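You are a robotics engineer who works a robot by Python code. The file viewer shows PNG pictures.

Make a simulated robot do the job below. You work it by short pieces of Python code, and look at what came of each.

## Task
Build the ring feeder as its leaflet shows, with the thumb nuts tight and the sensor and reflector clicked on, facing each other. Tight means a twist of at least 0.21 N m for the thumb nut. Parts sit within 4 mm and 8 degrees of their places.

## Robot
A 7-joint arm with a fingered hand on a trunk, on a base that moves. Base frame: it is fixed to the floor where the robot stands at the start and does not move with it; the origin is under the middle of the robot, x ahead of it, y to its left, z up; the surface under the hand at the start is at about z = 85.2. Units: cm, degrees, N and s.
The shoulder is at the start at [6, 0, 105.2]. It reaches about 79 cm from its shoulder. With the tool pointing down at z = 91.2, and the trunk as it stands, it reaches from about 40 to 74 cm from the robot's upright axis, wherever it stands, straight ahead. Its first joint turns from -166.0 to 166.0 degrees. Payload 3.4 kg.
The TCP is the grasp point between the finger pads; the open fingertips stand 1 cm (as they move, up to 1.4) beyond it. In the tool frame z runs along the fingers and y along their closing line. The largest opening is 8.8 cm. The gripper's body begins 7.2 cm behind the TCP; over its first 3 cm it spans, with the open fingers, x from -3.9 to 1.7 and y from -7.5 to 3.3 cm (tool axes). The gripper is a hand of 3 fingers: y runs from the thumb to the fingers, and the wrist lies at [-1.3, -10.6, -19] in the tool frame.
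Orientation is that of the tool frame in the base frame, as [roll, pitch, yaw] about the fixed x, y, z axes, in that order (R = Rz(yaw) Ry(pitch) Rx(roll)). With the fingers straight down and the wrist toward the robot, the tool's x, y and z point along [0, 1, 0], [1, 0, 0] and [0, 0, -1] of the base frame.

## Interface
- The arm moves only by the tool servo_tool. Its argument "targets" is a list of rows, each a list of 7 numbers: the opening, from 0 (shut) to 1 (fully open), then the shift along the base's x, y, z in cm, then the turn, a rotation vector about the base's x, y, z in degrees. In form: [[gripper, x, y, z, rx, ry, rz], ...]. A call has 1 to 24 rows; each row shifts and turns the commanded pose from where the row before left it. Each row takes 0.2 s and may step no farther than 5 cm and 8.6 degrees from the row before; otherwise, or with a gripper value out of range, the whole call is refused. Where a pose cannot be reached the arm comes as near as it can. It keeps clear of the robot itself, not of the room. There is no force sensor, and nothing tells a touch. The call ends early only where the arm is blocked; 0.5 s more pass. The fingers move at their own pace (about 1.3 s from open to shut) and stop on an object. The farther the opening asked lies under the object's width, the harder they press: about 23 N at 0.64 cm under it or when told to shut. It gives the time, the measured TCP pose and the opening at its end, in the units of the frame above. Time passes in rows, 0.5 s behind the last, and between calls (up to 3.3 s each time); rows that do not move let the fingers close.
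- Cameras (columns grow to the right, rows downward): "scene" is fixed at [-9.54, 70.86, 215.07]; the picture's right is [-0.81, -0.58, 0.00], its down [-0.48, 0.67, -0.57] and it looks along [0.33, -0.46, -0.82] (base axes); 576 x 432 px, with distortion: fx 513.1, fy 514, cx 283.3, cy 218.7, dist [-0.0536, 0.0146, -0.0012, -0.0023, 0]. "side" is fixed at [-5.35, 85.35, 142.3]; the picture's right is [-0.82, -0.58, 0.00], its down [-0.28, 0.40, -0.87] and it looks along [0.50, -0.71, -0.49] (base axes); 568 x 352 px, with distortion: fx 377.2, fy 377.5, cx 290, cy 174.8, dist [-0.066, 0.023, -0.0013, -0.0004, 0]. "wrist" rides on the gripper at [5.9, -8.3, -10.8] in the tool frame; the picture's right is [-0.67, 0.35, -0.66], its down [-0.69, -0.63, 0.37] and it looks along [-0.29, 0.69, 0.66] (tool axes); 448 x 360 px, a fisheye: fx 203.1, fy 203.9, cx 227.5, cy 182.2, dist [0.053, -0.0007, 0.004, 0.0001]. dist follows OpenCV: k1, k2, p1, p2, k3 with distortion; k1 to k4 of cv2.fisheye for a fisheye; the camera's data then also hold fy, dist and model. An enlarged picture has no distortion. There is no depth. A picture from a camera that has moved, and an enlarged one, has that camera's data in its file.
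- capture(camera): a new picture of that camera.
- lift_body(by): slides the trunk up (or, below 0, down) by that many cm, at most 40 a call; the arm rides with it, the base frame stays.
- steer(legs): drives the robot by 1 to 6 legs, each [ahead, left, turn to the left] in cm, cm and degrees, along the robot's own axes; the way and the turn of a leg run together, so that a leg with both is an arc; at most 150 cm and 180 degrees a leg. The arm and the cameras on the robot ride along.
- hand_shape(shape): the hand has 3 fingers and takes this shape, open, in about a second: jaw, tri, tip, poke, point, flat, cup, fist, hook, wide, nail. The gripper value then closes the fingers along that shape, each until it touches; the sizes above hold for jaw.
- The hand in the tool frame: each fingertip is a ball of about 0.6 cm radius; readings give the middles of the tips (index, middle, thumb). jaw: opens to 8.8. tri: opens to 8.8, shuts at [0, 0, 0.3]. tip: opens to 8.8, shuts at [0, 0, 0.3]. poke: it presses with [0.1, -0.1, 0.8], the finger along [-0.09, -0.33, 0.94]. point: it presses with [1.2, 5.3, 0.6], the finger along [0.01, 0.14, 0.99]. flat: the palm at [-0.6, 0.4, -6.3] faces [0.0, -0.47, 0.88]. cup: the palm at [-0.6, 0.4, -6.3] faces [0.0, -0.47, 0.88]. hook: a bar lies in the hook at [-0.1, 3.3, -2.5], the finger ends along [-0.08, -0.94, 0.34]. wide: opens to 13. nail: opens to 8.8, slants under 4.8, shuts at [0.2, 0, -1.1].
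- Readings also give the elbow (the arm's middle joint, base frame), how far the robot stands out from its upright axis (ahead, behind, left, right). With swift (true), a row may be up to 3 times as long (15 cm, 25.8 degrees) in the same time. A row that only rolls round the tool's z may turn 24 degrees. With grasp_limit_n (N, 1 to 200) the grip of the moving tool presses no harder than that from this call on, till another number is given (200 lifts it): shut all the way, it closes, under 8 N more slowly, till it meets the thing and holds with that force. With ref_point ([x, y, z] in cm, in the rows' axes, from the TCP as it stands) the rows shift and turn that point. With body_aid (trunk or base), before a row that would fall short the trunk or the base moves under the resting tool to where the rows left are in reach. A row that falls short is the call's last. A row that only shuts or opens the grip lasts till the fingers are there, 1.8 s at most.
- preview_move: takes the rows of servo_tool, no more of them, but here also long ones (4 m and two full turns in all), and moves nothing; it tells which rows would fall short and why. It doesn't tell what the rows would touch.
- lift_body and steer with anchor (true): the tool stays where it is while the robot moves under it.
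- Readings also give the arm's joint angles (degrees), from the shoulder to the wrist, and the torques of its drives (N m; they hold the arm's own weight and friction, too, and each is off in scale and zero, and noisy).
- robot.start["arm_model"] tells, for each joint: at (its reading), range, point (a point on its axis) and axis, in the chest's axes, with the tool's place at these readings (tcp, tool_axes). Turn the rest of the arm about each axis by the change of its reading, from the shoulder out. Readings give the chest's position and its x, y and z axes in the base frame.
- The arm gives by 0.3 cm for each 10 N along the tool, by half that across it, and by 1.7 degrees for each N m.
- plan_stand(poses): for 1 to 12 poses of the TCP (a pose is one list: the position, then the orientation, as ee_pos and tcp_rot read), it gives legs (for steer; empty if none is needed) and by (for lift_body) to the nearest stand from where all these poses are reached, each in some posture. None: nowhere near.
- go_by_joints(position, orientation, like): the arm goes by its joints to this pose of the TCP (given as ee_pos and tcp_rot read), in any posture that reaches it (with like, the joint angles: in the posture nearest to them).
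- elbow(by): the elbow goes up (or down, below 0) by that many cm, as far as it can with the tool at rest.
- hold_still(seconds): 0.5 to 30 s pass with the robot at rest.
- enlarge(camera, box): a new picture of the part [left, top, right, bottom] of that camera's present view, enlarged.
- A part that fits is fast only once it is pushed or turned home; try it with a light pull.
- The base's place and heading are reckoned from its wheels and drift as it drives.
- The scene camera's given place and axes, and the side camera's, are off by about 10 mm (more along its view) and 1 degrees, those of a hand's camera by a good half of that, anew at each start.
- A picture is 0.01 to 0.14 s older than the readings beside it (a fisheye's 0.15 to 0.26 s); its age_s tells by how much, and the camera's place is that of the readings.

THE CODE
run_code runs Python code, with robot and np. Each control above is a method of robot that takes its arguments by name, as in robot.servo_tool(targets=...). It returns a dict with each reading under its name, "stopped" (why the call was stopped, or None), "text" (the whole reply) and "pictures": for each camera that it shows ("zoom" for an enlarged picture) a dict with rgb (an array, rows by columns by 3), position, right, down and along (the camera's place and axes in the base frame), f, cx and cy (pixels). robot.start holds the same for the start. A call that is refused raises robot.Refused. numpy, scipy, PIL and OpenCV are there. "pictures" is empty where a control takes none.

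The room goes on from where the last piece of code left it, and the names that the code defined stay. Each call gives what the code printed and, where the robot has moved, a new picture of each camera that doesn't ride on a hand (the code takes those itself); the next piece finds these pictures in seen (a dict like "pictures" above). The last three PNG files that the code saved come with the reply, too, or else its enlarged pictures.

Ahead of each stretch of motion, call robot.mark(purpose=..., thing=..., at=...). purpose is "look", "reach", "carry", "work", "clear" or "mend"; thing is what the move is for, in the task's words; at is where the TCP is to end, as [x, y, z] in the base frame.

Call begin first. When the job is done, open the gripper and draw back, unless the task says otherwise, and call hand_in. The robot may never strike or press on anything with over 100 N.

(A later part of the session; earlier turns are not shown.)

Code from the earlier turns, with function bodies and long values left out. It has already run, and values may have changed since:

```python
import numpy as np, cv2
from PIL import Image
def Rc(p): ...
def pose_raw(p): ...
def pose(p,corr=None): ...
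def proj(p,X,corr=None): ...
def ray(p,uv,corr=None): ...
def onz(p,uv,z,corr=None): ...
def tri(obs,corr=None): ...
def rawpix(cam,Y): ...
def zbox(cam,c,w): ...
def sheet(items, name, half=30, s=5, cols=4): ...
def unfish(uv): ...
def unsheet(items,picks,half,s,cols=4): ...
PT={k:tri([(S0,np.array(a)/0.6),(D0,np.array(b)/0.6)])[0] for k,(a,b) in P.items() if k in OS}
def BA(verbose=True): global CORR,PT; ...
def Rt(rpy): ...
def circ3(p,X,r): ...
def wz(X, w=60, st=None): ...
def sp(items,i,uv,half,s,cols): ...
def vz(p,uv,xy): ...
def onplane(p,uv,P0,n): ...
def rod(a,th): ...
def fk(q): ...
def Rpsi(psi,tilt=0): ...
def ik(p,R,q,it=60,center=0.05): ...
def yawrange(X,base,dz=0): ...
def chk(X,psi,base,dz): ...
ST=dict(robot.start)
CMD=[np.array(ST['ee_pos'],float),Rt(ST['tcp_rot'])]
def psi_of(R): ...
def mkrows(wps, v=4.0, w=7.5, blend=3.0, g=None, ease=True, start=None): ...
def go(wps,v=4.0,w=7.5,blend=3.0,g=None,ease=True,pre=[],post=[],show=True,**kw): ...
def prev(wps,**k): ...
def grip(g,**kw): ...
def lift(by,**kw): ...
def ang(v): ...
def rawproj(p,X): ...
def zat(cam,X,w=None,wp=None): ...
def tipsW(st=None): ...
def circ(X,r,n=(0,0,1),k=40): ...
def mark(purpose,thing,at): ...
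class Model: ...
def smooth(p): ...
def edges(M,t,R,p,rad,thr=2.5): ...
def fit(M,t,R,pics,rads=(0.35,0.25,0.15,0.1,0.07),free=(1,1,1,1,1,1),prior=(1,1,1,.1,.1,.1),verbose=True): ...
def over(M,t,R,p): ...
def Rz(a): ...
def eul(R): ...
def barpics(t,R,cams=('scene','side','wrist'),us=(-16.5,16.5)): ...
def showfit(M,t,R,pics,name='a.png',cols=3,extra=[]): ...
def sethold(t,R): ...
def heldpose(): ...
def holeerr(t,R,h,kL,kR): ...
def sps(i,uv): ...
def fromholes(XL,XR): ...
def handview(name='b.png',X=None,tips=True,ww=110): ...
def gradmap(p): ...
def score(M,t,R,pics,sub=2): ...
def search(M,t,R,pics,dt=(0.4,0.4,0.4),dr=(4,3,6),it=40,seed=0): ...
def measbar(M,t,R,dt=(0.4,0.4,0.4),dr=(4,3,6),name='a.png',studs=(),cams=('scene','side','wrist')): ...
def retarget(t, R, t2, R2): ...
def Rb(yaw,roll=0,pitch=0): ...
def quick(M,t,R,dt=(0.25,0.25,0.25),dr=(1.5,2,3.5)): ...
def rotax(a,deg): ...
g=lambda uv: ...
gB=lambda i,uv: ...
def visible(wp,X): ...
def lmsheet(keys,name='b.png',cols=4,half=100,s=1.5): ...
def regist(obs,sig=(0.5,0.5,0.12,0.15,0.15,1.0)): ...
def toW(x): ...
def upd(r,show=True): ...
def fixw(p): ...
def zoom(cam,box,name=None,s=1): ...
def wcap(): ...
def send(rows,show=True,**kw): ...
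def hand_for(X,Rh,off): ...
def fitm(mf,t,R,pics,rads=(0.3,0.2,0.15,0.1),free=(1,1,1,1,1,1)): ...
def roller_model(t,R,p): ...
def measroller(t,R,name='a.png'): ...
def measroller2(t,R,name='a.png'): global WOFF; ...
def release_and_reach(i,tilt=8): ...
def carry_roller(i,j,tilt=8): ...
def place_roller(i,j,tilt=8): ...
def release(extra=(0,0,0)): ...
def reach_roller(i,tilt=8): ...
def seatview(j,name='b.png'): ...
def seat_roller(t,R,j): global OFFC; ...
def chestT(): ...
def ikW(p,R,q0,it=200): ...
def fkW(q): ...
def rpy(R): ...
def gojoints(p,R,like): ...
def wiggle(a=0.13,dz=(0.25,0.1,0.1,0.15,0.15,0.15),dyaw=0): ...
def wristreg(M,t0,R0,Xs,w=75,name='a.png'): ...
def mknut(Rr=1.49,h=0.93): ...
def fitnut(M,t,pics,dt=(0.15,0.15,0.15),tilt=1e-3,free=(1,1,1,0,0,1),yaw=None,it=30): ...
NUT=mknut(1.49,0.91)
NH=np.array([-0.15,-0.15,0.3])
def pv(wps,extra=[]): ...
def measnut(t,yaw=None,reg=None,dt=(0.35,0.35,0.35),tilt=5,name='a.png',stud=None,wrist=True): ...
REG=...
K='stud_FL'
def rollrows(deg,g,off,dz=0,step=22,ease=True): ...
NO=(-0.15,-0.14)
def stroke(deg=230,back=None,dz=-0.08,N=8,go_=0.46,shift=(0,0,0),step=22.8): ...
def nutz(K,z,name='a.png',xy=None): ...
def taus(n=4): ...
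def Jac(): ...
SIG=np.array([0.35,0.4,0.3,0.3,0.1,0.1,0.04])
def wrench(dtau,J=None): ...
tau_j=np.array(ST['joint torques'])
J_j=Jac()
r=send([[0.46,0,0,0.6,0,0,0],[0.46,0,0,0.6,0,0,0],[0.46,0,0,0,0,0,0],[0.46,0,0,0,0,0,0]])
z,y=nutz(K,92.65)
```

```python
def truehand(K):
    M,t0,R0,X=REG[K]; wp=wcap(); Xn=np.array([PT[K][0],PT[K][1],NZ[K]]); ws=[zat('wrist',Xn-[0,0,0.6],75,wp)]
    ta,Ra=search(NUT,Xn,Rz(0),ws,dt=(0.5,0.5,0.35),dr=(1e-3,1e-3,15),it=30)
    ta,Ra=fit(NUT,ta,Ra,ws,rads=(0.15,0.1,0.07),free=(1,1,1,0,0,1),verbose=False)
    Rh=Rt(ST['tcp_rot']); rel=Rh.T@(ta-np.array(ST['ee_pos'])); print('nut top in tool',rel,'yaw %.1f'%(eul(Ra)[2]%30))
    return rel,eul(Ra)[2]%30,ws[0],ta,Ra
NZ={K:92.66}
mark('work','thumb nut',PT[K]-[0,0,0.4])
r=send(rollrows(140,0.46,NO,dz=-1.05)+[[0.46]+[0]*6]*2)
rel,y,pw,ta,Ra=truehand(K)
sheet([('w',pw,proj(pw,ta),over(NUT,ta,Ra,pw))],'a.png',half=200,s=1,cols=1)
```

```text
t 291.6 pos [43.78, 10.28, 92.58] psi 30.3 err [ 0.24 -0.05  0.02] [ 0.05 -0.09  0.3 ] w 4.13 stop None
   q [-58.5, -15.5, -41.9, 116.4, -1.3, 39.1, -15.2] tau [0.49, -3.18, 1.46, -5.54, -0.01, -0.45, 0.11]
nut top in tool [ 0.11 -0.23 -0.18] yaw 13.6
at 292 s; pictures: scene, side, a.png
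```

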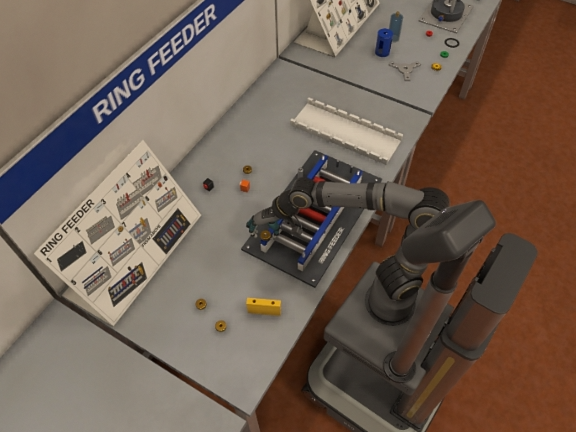

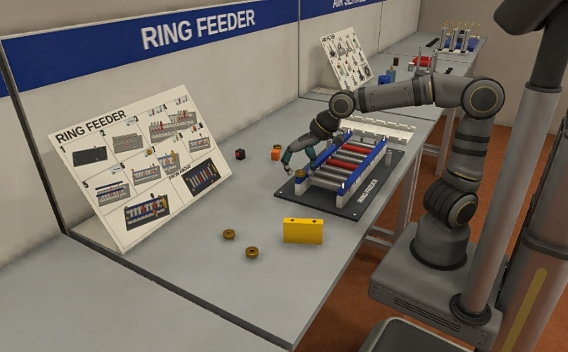

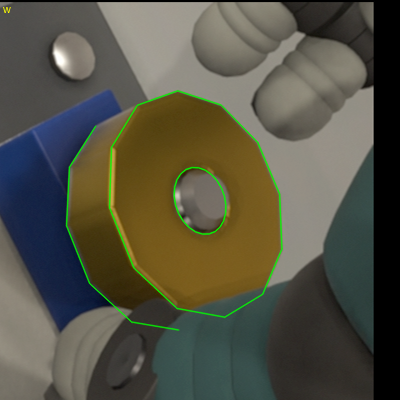

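```python
d=CMD[1]@np.array([0.31,-0.08,0])
r=send([[0.46,d[0],d[1],0,0,0,0],[0.46,0,0,0,0,0,0]],show=False)
T0=taus(5); tau0=T0[1:].mean(0); print('open',tau0,T0.std(0)); J0=Jac(); q0_=np.array(ST['joint angles'])
r=grip(0,grasp_limit_n=12); T1=taus(4); print('closed',ST['fingertips'],wrench(T1[1:].mean(0)-tau0)[0])
NO2=(-0.2,-0.15)
def twist(deg,n=4,base=None):
    r=send(rollrows(-deg,0,NO2,step=6,ease=False),show=False); T=taus(n)
    rel,y,pw,ta,Ra=truehand(K)
    w,s=wrench(T[1:].mean(0)-tau0); off=Rt(ST['tcp_rot'])@rel/100
    print('psi %.1f'%psi_of(Rt(ST['tcp_rot'])),'tips',ST['fingertips'],'tau',T[1:].mean(0)); print('   wrench',w,'T about nut %.3f'%(w[5]-off[0]*w[1]+off[1]*w[0]))
    return T[1:].mean(0),pw,ta,Ra
out=twist(15)
out=twist(12)
sheet([('w',out[1],proj(out[1],out[2]),over(NUT,out[2],out[3],out[1]))],'a.png',half=200,s=1,cols=1); handview('b.png')
```

```text
open [ 0.13 -2.74  1.18 -5.21  0.06 -0.48  0.07] [0.11 0.17 0.1  0.1  0.04 0.03 0.02]
t 296.6 pos [43.55, 10.59, 92.65] psi 30.3 err [0.24 0.03 0.09] [ 0.01 -0.22  0.3 ] w 2.08 stop None
   q [-58.2, -15.7, -41.0, 116.8, -1.8, 38.9, -14.2] tau [0.44, -2.25, 0.66, -5.49, -0.11, -0.4, 0.0]
closed [[0.49, 1.25, 0.25], [-0.99, 1.49, 0.38], [-0.04, -2.02, 0.22]] [ 0.11 -1.37 -0.43 -0.05  0.03 -0.  ]
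nut top in tool [-0.64 -0.14 -0.07] yaw 12.2
psi 15.6 tips [[0.54, 1.22, 0.32], [-0.99, 1.49, 0.38], [-0.04, -2.09, 0.18]] tau [ 1.67 -3.56 -0.71 -5.16 -0.57 -0.16  0.04]
   wrench [-0.85 -4.86  0.78  0.08 -0.17 -0.12] T about nut -0.118
nut top in tool [-0.66 -0.17 -0.15] yaw 18.8
psi 3.4 tips [[0.54, 0.98, 0.25], [-0.86, 1.52, 0.28], [0.57, -1.39, 0.09]] tau [ 2.98 -4.72 -2.   -4.96 -1.13  0.9  -0.07]
   wrench [-4.46 -9.61  3.42  0.   -0.27 -0.2 ] T about nut -0.185
at 305 s; pictures: scene, side, a.png, b.png
```

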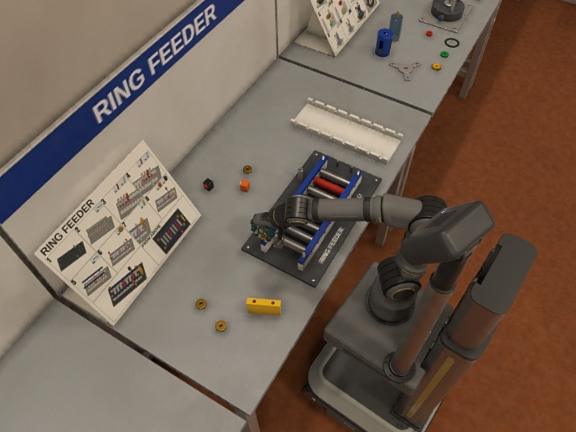

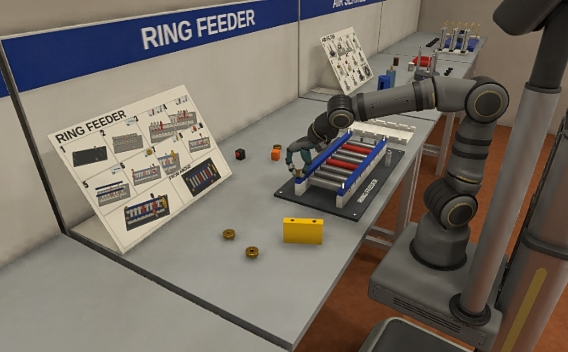

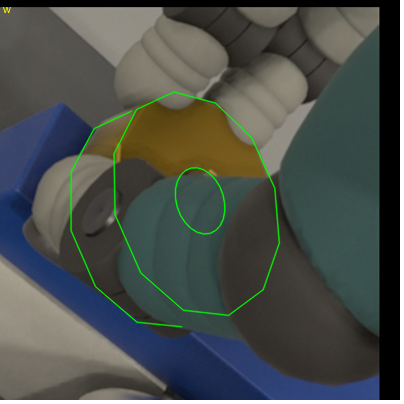

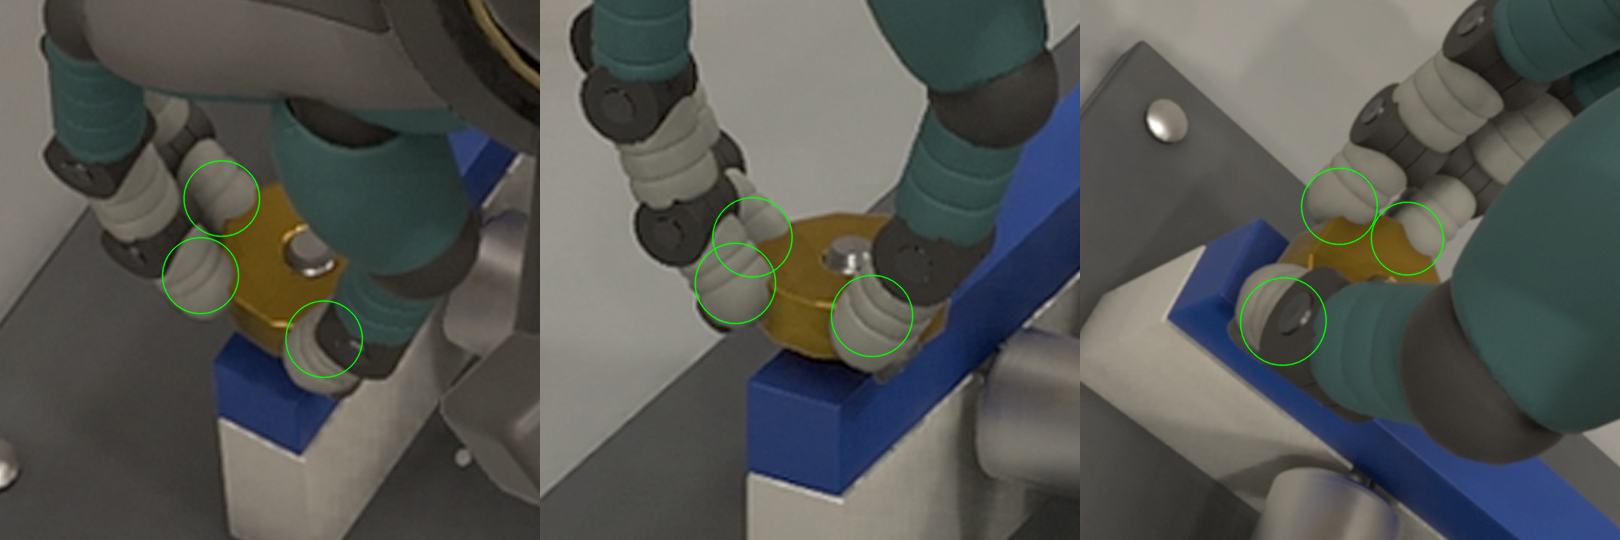

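```python
import inspect
handview('b.png',X=[43.35,10.28,92.2],tips=False,ww=80)
p=robot.capture(camera='side')['pictures']['side']; q=robot.capture(camera='scene')['pictures']['scene']
Image.fromarray(p['rgb']).resize((1136,704),Image.BICUBIC).save('c.png'); Image.fromarray(q['rgb']).resize((1152,864),Image.BICUBIC).save('d.png')
```

```text
at 305 s; pictures: b.png, c.png, d.png
```

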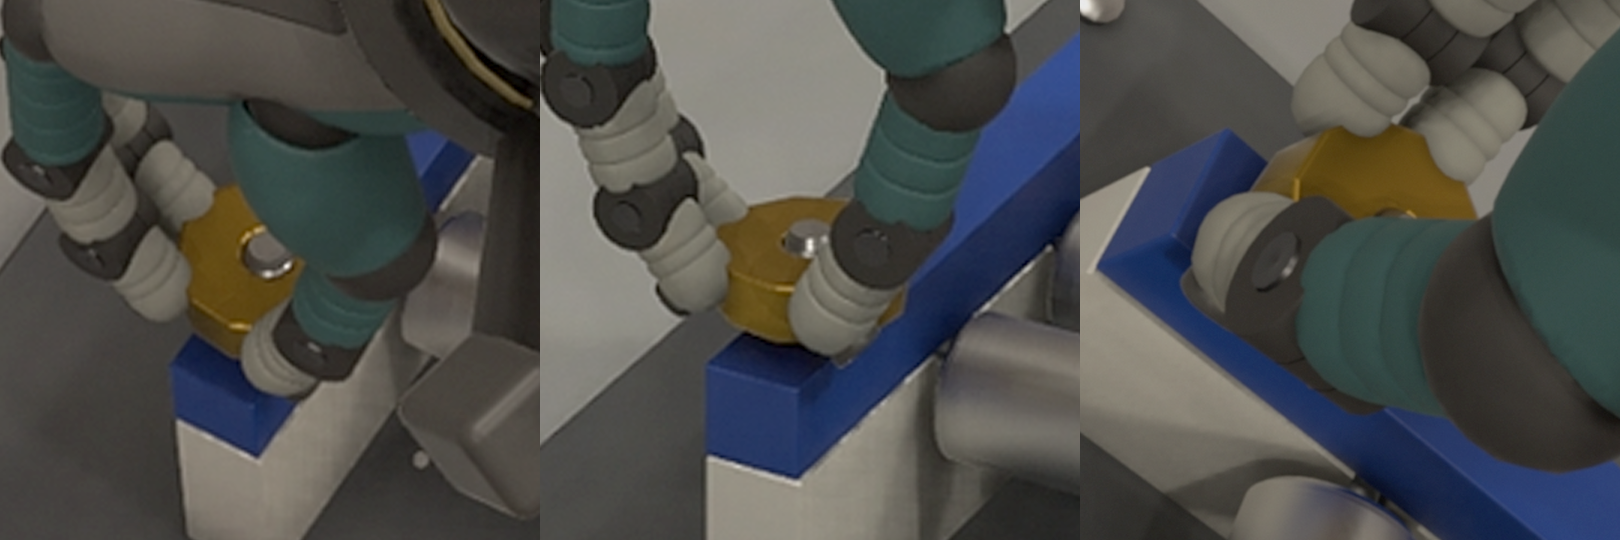

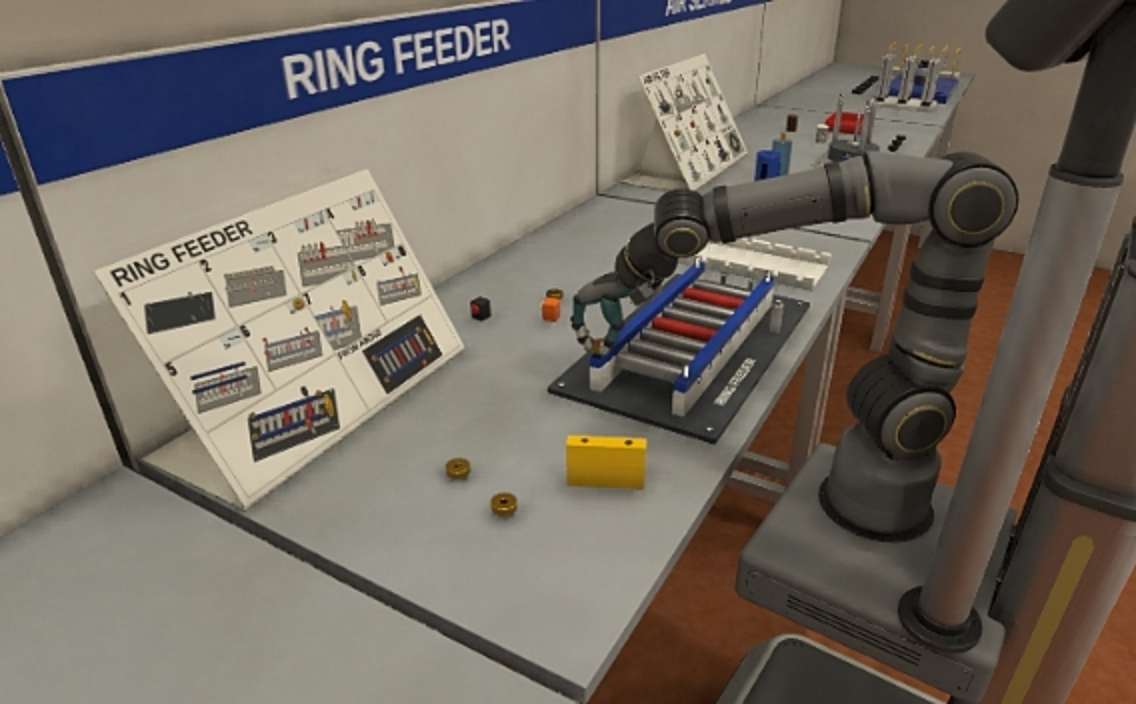

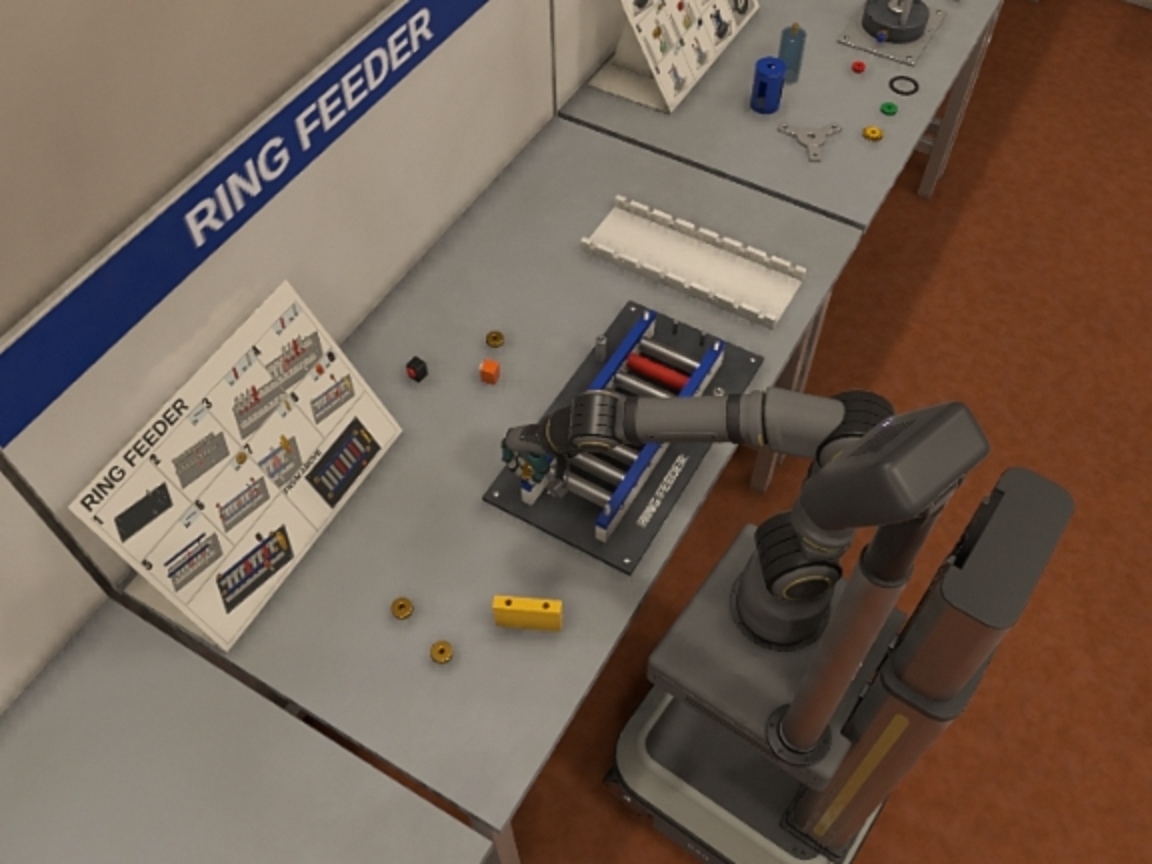

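```python
mark('work','thumb nut',CMD[0])
T1=taus(4); p1=(ST['ee_pos'],ST['tcp_rot']); J=Jac()
send([[0.46,0,0,0,0,0,0]]*2)
T2=taus(4); p2=(ST['ee_pos'],ST['tcp_rot'])
print(T1.mean(0),T1.std(0)); print(T2[1:].mean(0),T2[1:].std(0)); print(p1,p2)
w,s=wrench(T1.mean(0)-T2[1:].mean(0),J); print(w,s)
rel,y,pw,ta,Ra=truehand(K)
off=np.array([*(PT[K][:2]-np.array(p1[0][:2]))])/100
print('T about nut',w[5]-off[0]*w[1]+off[1]*w[0],off)
print(nutz(K,92.66))
sheet([('w',pw,proj(pw,ta),over(NUT,ta,Ra,pw))],'b.png',half=220,s=1,cols=1)
```

```text
t 308.3 pos [43.7, 10.64, 92.53] psi 3.1 err [ 0.28  0.12 -0.03] [-0.19 -0.21  0.1 ] w 4.09 stop None
   q [-42.8, -13.5, -19.4, 117.9, -24.8, 41.6, 33.2] tau [0.06, -4.01, 0.53, -5.4, -0.14, -0.44, 0.06]
[ 4.11 -5.02 -3.21 -4.71 -1.63  1.34 -0.28] [0.32 0.1  0.41 0.09 0.14 0.04 0.07]
[ 0.14 -4.13  0.61 -5.34 -0.17 -0.44  0.06] [0.06 0.05 0.08 0.06 0.01 0.01 0.01]
([43.68, 10.91, 92.65], [179.7, 0.1, 93.1]) ([43.7, 10.65, 92.53], [179.8, 0.2, 93.2])
[ -3.02 -11.52   2.05  -0.06   0.    -0.07] [1.24 0.77 0.83 0.18 0.24 0.13]
nut top in tool [-0.38 -0.16 -0.17] yaw 13.1
T about nut -0.08826769590696254 [-0.   -0.01]
nut [43.37 10.27 92.66] z(side) 92.667 yaw 10.5 tips [[0.44, 2.55, 0.32], [-0.95, 2.61, 0.27], [0.04, -2.7, 0.3]]
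(np.float64(92.66730060593501), np.float64(10.499516229060907))
at 310 s; pictures: scene, side, a.png, b.png
```

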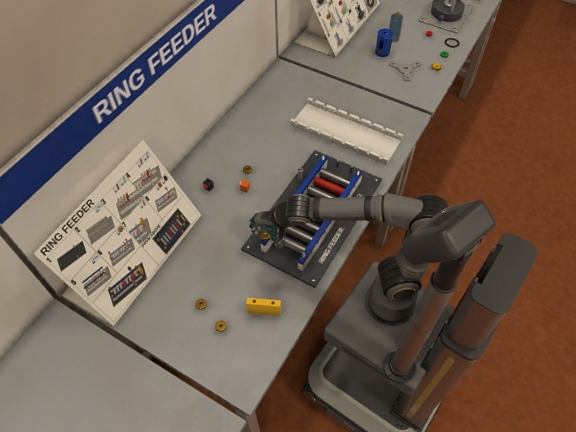

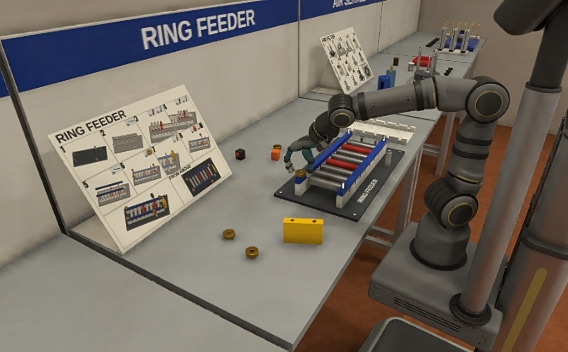

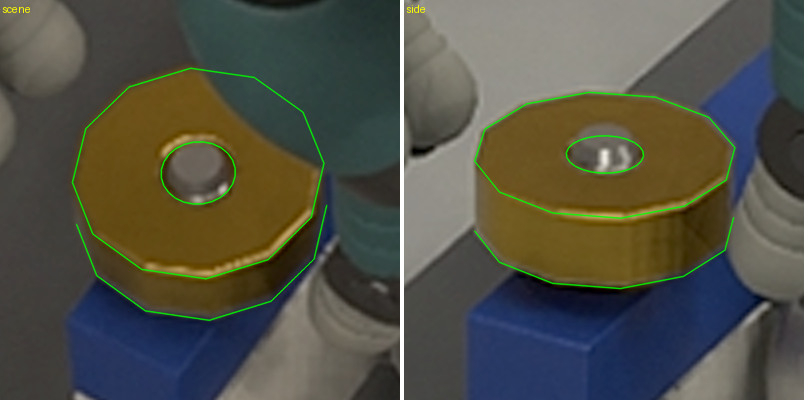

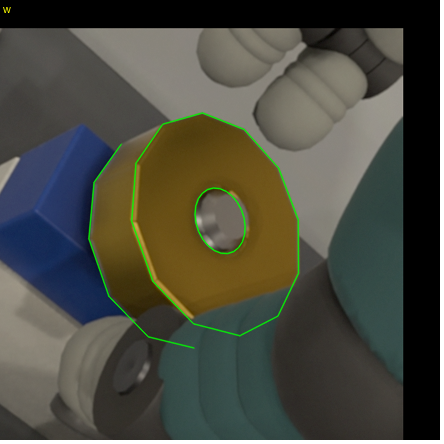

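```python
tau0=T2[1:].mean(0); pos0=np.array(p2[0]); err0=pos0-CMD[0]
def twist2(deg,sx=0,sy=0,n=3,N=None,cam=True):
    rows=rollrows(-deg,0,NO2,step=6,ease=False) if deg else [[0,0,0,0,0,0,0]]
    d=CMD[1]@np.array([sx,sy,0])/len(rows)
    for x in rows: x[1]+=d[0]; x[2]+=d[1]
    r=send(rows,show=False,**({'grasp_limit_n':N} if N else {})); T=taus(n)
    Rh=Rt(ST['tcp_rot']); w,s=wrench(T[1:].mean(0)-tau0)
    print('psi %.1f cmd %.1f'%(psi_of(Rh),psi_of(CMD[1])),'tips',ST['fingertips'],'w',ST['width'],'tau',T[1:].mean(0),T[1:].std(0))
    rel,y,pw,ta,Ra=truehand(K); off=Rh@rel/100
    print('   F(tool)',Rh.T@w[:3],'T about nut %.3f'%(w[5]-off[0]*w[1]+off[1]*w[0]),'defl(tool)',Rh.T@(np.array(ST['ee_pos'])-CMD[0]-err0))
    return pw,ta,Ra
d=CMD[1]@np.array([-0.15,0,0])
mark('work','thumb nut',CMD[0]+d)
send([[0.46,d[0],d[1],0,0,0,0],[0,0,0,0,0,0,0]],grasp_limit_n=20)
a=twist2(8,sx=-0.08)
handview('b.png',X=[43.35,10.28,92.2],tips=False,ww=80)
```

```text
t 311.9 pos [43.63, 10.4, 92.61] psi 3.2 err [0.2  0.03 0.05] [-0.19 -0.21  0.2 ] w 2.33 stop None
   q [-42.7, -13.7, -19.4, 118.2, -24.9, 41.5, 33.2] tau [0.13, -4.68, 0.56, -5.88, -0.2, -0.59, 0.05]
psi -4.4 cmd -5.0 tips [[0.61, 1.63, 0.26], [-0.95, 1.61, 0.27], [-0.12, -1.8, 0.24]] w 2.05 tau [ 0.91 -4.42 -0.28 -5.74 -0.55 -0.6   0.12] [0.11 0.06 0.11 0.04 0.04 0.04 0.  ]
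nut top in tool [-0.14 -0.13 -0.1 ] yaw 13.2
   F(tool) [-1.38  2.12 -0.14] T about nut -0.066 defl(tool) [-0.06 -0.1  -0.09]
at 314 s; pictures: scene, side, b.png
```

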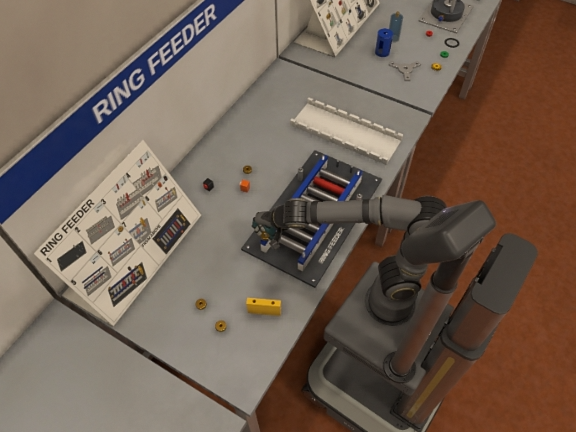

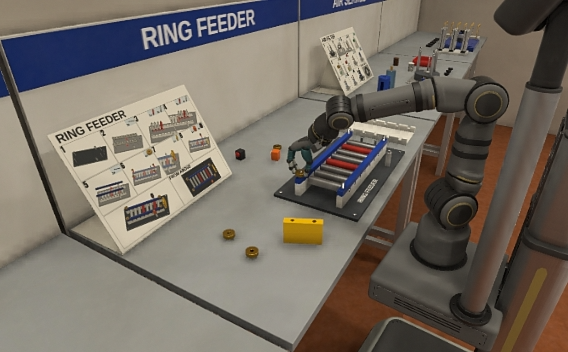

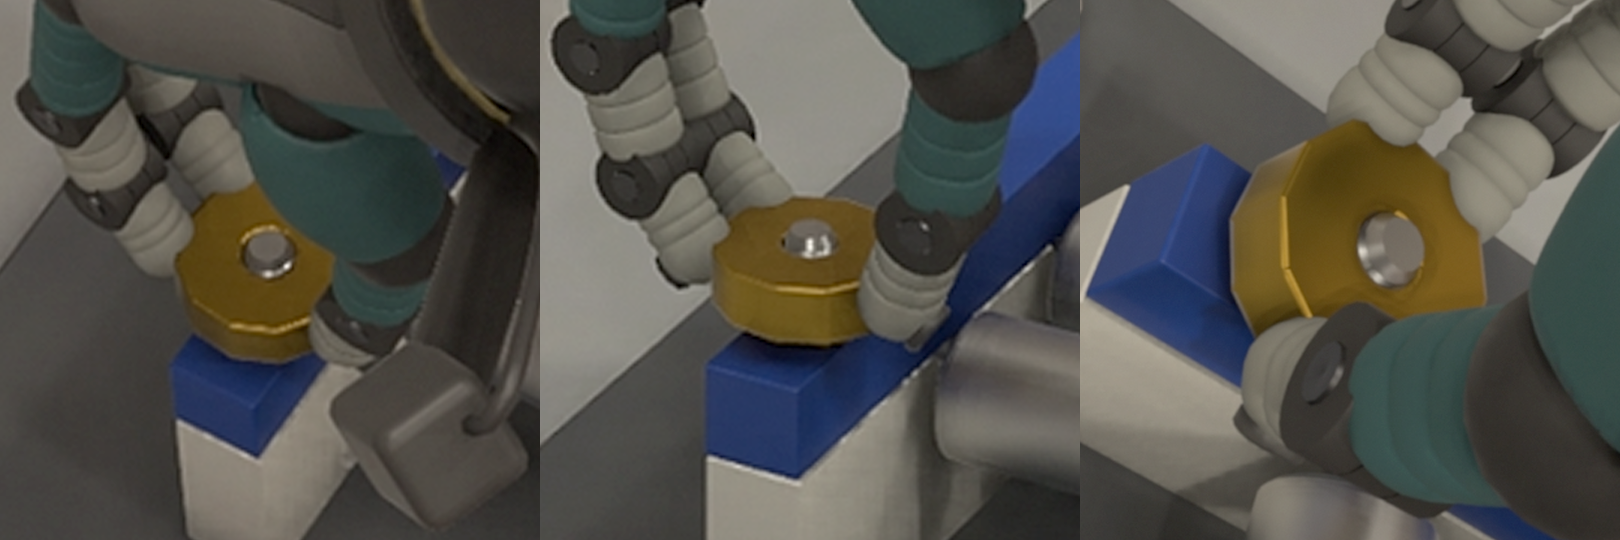

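```python
a=twist2(9,sx=-0.05)
handview('b.png',X=[43.35,10.28,92.2],tips=False,ww=80)
```

```text
psi -13.3 cmd -14.0 tips [[0.44, 1.45, 0.34], [-0.92, 1.6, 0.29], [-0.19, -1.75, 0.2]] w 2.06 tau [ 1.19 -4.96 -0.72 -5.67 -0.63 -0.39  0.27] [0.16 0.13 0.09 0.17 0.07 0.   0.02]
nut top in tool [-0.25  0.12 -0.08] yaw 12.4
   F(tool) [-2.16  1.69 -0.72] T about nut -0.198 defl(tool) [ 0.12 -0.14 -0.04]
at 317 s; pictures: scene, side, b.png
```

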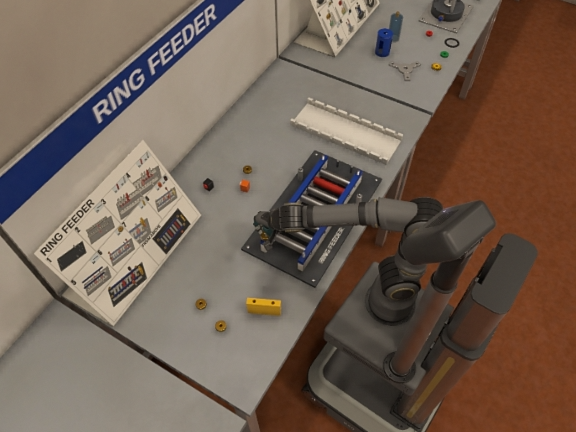

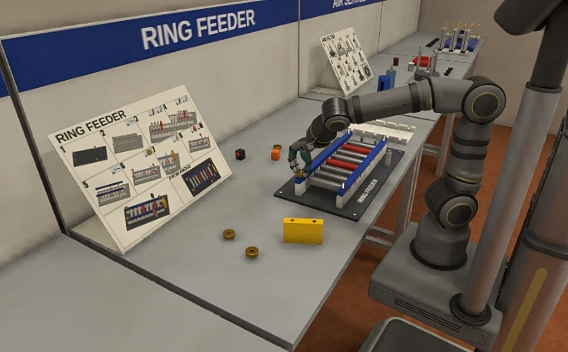

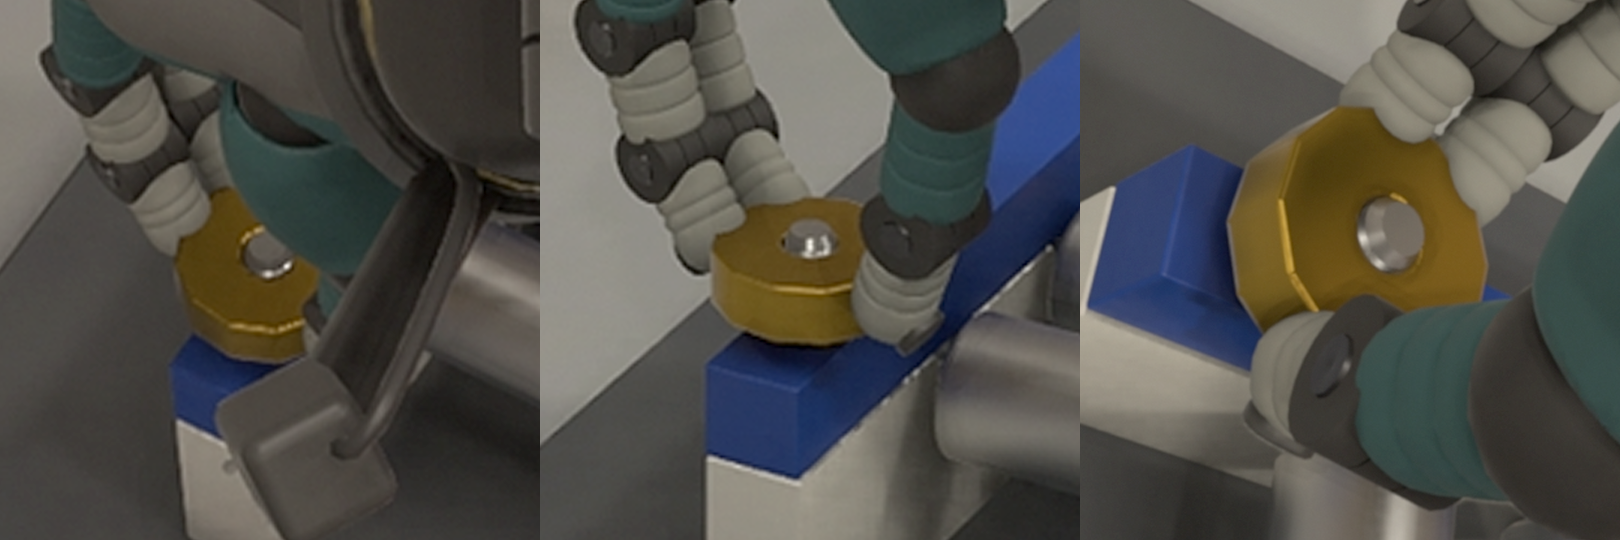

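```python
a=twist2(9,sx=-0.03)
handview('b.png',X=[43.35,10.28,92.2],tips=False,ww=80)
```

```text
psi -22.7 cmd -23.0 tips [[0.53, 1.18, 0.23], [-0.98, 1.42, 0.31], [1.16, -0.63, 0.07]] w 1.4 tau [ 2.8  -5.63 -2.49 -2.64 -0.78  2.39 -0.24] [0.08 0.21 0.07 0.19 0.02 0.11 0.  ]
nut top in tool [-0.26 -0.46 -0.69] yaw 9.7
   F(tool) [-14.01  -5.06  -1.65] T about nut -0.091 defl(tool) [0.31 0.08 0.06]
at 319 s; pictures: scene, side, b.png
```

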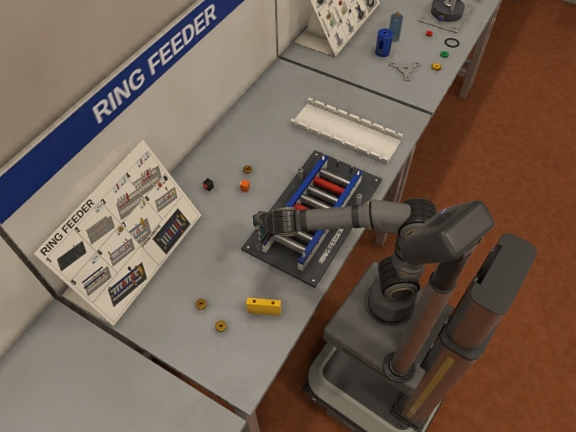

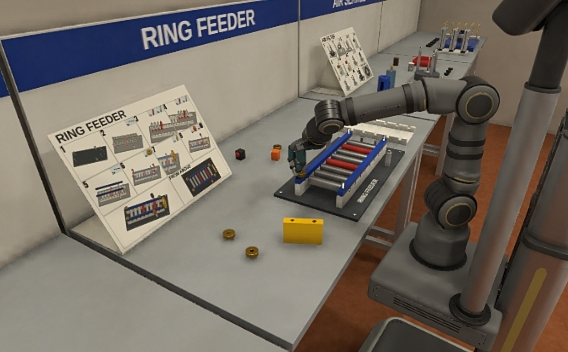

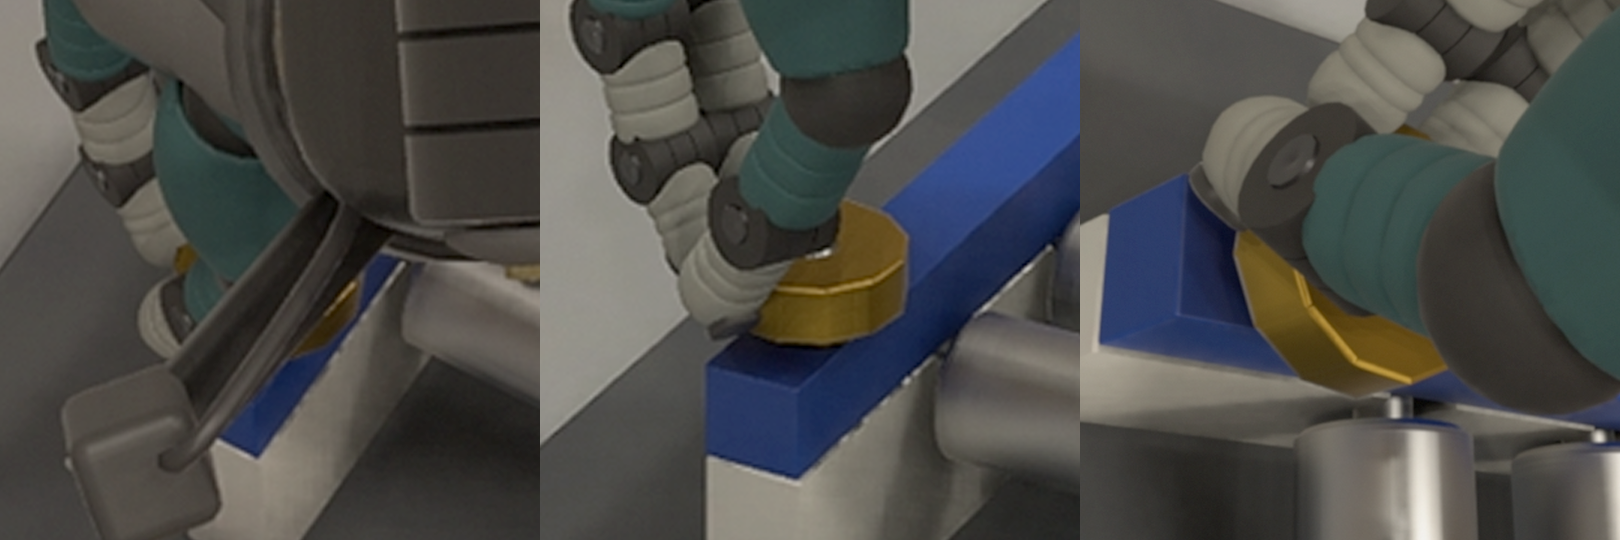

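```python
T1=taus(2); p1=(ST['ee_pos'],ST['tcp_rot']); J=Jac()
send([[0.46,0,0,0,0,0,0]]*2)
T2=taus(3); p2=(ST['ee_pos'],ST['tcp_rot'])
print(T1.mean(0),T1.std(0)); print(T2[1:].mean(0),T2[1:].std(0)); print(p1,p2)
w,s=wrench(T1.mean(0)-T2[1:].mean(0),J); print(w,s)
rel,y,pw,ta,Ra=truehand(K)
print(nutz(K,92.66))
Rh=Rt(ST['tcp_rot']); np.set_printoptions(precision=3); print(np.hstack([J[:,:3]@Rh,J[:,3:]@Rh])); print(SIG); np.set_printoptions(precision=2)
sheet([('w',pw,proj(pw,ta),over(NUT,ta,Ra,pw))],'b.png',half=220,s=1,cols=1)
```

```text
t 322.0 pos [43.83, 10.3, 92.6] psi -22.9 err [0.33 0.17 0.04] [-0.26 -0.11  0.1 ] w 4.08 stop None
   q [-38.1, -7.9, -9.3, 113.4, -37.0, 55.3, 68.1] tau [0.08, -5.21, 0.32, -5.13, -0.36, -0.26, 0.05]
[ 2.86 -5.72 -2.54 -2.51 -0.79  2.48 -0.24] [0.02 0.02 0.03 0.02 0.01 0.01 0.01]
[ 0.18 -5.38  0.33 -5.19 -0.35 -0.26  0.07] [0.02 0.04 0.04 0.07 0.01 0.01 0.  ]
([43.97, 10.51, 92.47], [179.5, 0.0, 67.3]) ([43.83, 10.3, 92.6], [179.8, 0.2, 67.1])
[-8.22 -9.71  0.31 -0.01  0.03 -0.12] [1.16 0.81 0.79 0.17 0.23 0.13]
nut top in tool [-0.14 -0.2  -0.15] yaw 13.2
nut [43.42 10.23 92.64] z(side) 92.682 yaw 20.5 tips [[0.5, 2.64, 0.31], [-0.93, 2.67, 0.41], [0.05, -2.67, 0.28]]
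(np.float64(92.6822427450552), np.float64(20.47304381285644))
[[-0.3    0.254  0.002  0.003 -0.004  1.   ]
 [ 0.021  0.009  0.367  0.483 -0.875 -0.006]
 [ 0.299 -0.254 -0.021 -0.119 -0.06  -0.991]
 [-0.181 -0.154  0.385  0.614 -0.789 -0.027]
 [ 0.083 -0.141  0.073  0.764  0.586  0.269]
 [-0.2   -0.063  0.05   0.372 -0.741  0.558]
 [ 0.03   0.01  -0.008  0.007  0.604  0.797]]
[0.35 0.4  0.3  0.3  0.1  0.1  0.04]
at 324 s; pictures: scene, side, a.png, b.png
```

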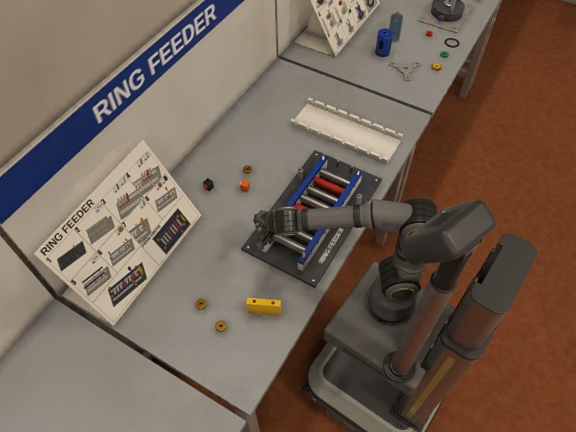

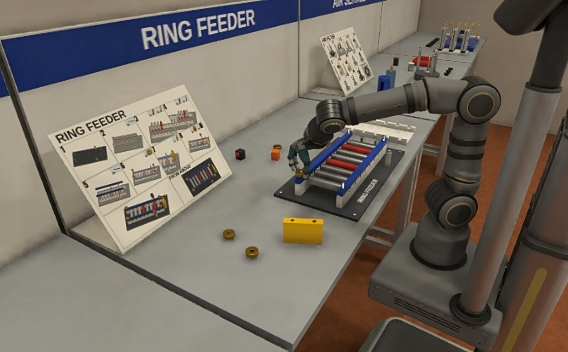

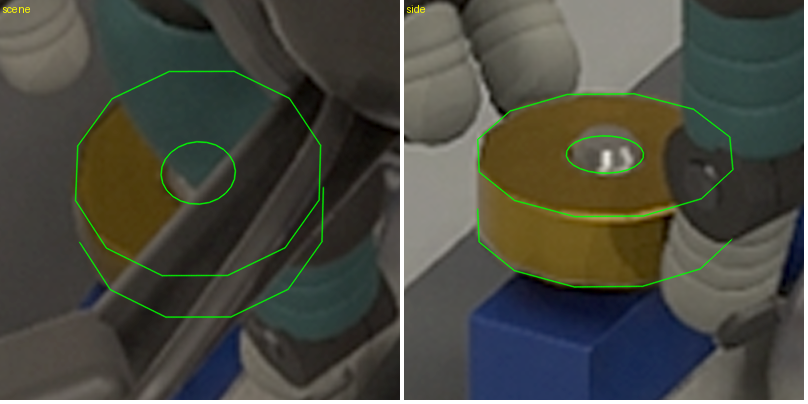

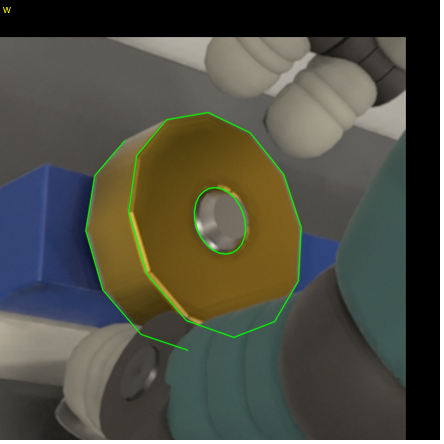

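```python
B0=(-23.0,T2[1:].mean(0)); BS=(T2[1:].mean(0)-np.array([0.14,-4.13,0.61,-5.34,-0.17,-0.44,0.06]))/(-26.0); BS[[0,6]]=0
err0=np.array(p2[0])-CMD[0]
def nutrel(K,rel0,yaw0):
    Rh=Rt(ST['tcp_rot']); Xn=np.array(ST['ee_pos'])+Rh@np.array(rel0); wp=wcap(); ws=[zat('wrist',Xn-[0,0,0.6],75,wp)]
    ta,Ra=search(NUT,Xn,Rz(yaw0),ws,dt=(0.3,0.3,0.12),dr=(1e-3,1e-3,15),it=18)
    ta,Ra=fit(NUT,ta,Ra,ws,rads=(0.12,0.08,0.06),free=(1,1,1,0,0,1),prior=(1,1,0.03,1,1,1),verbose=False)
    return Rh.T@(ta-np.array(ST['ee_pos'])),eul(Ra)[2]%30,ws[0],ta,Ra
def ccentre(T):
    T=np.array(T)[:,:2]; A=2*(T[1:]-T[0]); b=(T[1:]**2).sum(1)-(T[0]**2).sum(); c=np.linalg.solve(A,b); return c,np.linalg.norm(T[0]-c)
LOG=[]
def tw(deg,sx=0,sy=0,n=1,N=None,rel0=(-0.15,-0.15,-0.13),yaw0=13):
    rows=rollrows(-deg,0,NO2,step=6,ease=False) if deg else [[0,0,0,0,0,0,0]]
    d=CMD[1]@np.array([sx,sy,0])/len(rows)
    for x in rows: x[1]+=d[0]; x[2]+=d[1]
    r=send(rows,show=False,**({'grasp_limit_n':N} if N else {})); T=taus(n); tt=T[1:].mean(0) if n else T[0]
    Rh=Rt(ST['tcp_rot']); ps=psi_of(CMD[1]); dt_=tt-B0[1]-BS*(ps-B0[0]); w,s=wrench(dt_)
    rel,y,pw,ta,Ra=nutrel(K,rel0,yaw0); off=Rh@rel/100; Tn=-(w[5]-off[0]*w[1]+off[1]*w[0]); F=Rh.T@w[:3]
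    T7=(dt_[6]-0.03*F[0]-0.01*F[1]+0.008*F[2])/0.797-(rel[0]*F[1]-rel[1]*F[0])/100
    print('cmd %.1f'%ps,'tips',ST['fingertips'],'cc',ccentre(ST['fingertips'])[0],'nut',rel,'yaw %.1f'%y,'F',F,'T %.3f T7 %.3f'%(Tn,T7))
    LOG.append((ps,tt,T[0],rel,y)); return dict(T=Tn,T7=T7,F=F,rel=rel,yaw=y,th=ST['fingertips'][2][0],pw=pw,ta=ta,Ra=Ra)
d=CMD[1]@np.array([-0.1,0,0])
mark('work','thumb nut',CMD[0]+d)
send([[0.46,d[0],d[1],0,0,0,0],[0,0,0,0,0,0,0]],grasp_limit_n=200)
a=tw(9,sx=-0.1)
a=tw(4,sx=-0.06)
handview('b.png',X=[43.35,10.28,92.2],tips=False,ww=80)
```

```text
t 325.5 pos [43.75, 10.3, 92.51] psi -22.8 err [ 0.29  0.26 -0.05] [-0.21 -0.24  0.2 ] w 1.72 stop None
   q [-38.1, -8.0, -9.2, 113.6, -37.0, 55.2, 68.2] tau [1.44, -5.28, -1.23, -4.51, -0.7, 1.02, -0.11]
cmd -32.0 tips [[0.24, 1.37, 0.31], [-1.01, 1.41, 0.28], [-0.31, -1.95, 0.27]] cc [-0.44 -0.22] nut [-0.35 -0.23 -0.27] yaw 12.6 F [-13.48  -0.7   -1.46] T 0.304 T7 0.284
cmd -36.0 tips [[0.12, 1.46, 0.19], [-1.02, 1.15, 0.38], [0.03, -1.86, 0.27]] cc [-0.04 -0.2 ] nut [ 0.19 -0.06 -0.13] yaw 12.8 F [-2.79  0.51 -0.88] T 0.089 T7 0.095
at 328 s; pictures: scene, side, b.png
```

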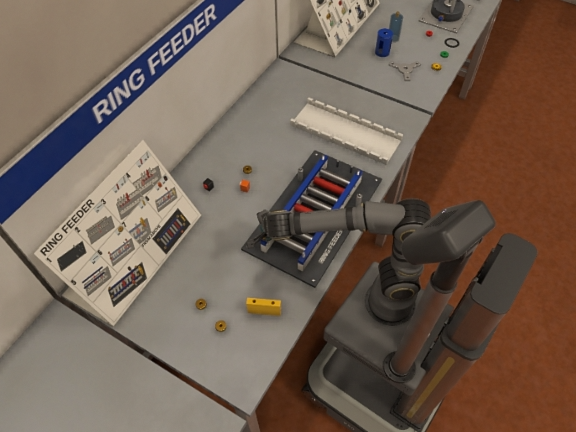

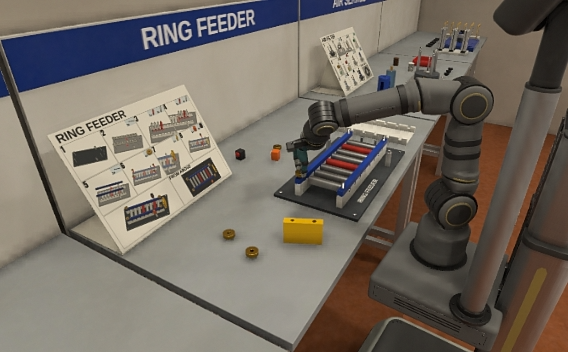

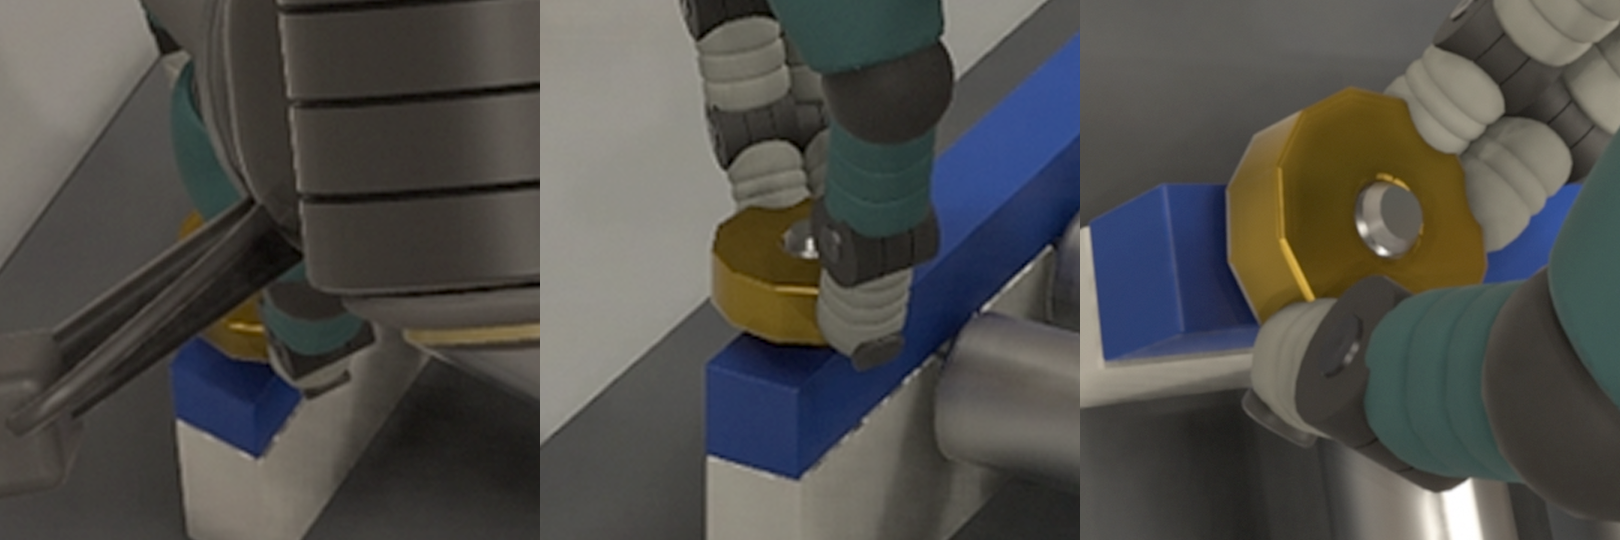

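```python
z=robot.enlarge(camera='side',box=[112,135,212,215])['pictures']['zoom']; Image.fromarray(z['rgb']).resize((z['rgb'].shape[1]*2,z['rgb'].shape[0]*2),Image.BICUBIC).save('b.png')
z=robot.enlarge(camera='scene',box=[100,180,200,280])['pictures']['zoom']; Image.fromarray(z['rgb']).resize((z['rgb'].shape[1]*2,z['rgb'].shape[0]*2),Image.BICUBIC).save('c.png')
t3,R3=measnut(np.array([47.01,35.44,86.47]),tilt=1e-3,wrist=False,name=None)
t4,R4=measnut(np.array([38.41,37.21,86.47]),tilt=1e-3,wrist=False,name=None)
t1,R1=measnut(np.array([66.35,-9.78,86.47]),tilt=1e-3,wrist=False,name='a.png')
print(REG.keys(), NH, [ (k,v[1],v[3]) for k,v in REG.items()])
```

```text
fit  scene:142/0.009 side:129/0.009
nut top [47.   35.42 86.47] axis lean [-1.    0.26] yaw 3.2
fit  scene:136/0.009 side:136/0.010
nut top [38.44 37.18 86.43] axis lean [-1.04  0.3 ] yaw -5.0
fit  scene:139/0.017 side:112/0.011
nut top [66.35 -9.82 86.44] axis lean [-1.29  0.46] yaw 10.4
dict_keys(['stud_FL', 'stud_FR', 'stud_NL', 'stud_NR']) [-0.15 -0.15  0.3 ] [('stud_FL', array([44.87, -6.81, 91.26]), array([43.35, 10.28, 90.71])), ('stud_FR', array([44.87, -6.81, 91.26]), array([ 46.41, -23.9 ,  90.71])), ('stud_NL', array([32.56, -7.91, 91.26]), array([31.04,  9.15, 90.71])), ('stud_NR', array([32.56, -7.91, 91.26]), array([ 34.11, -25.02,  90.71]))]
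at 328 s; pictures: b.png, c.png, a.png
```

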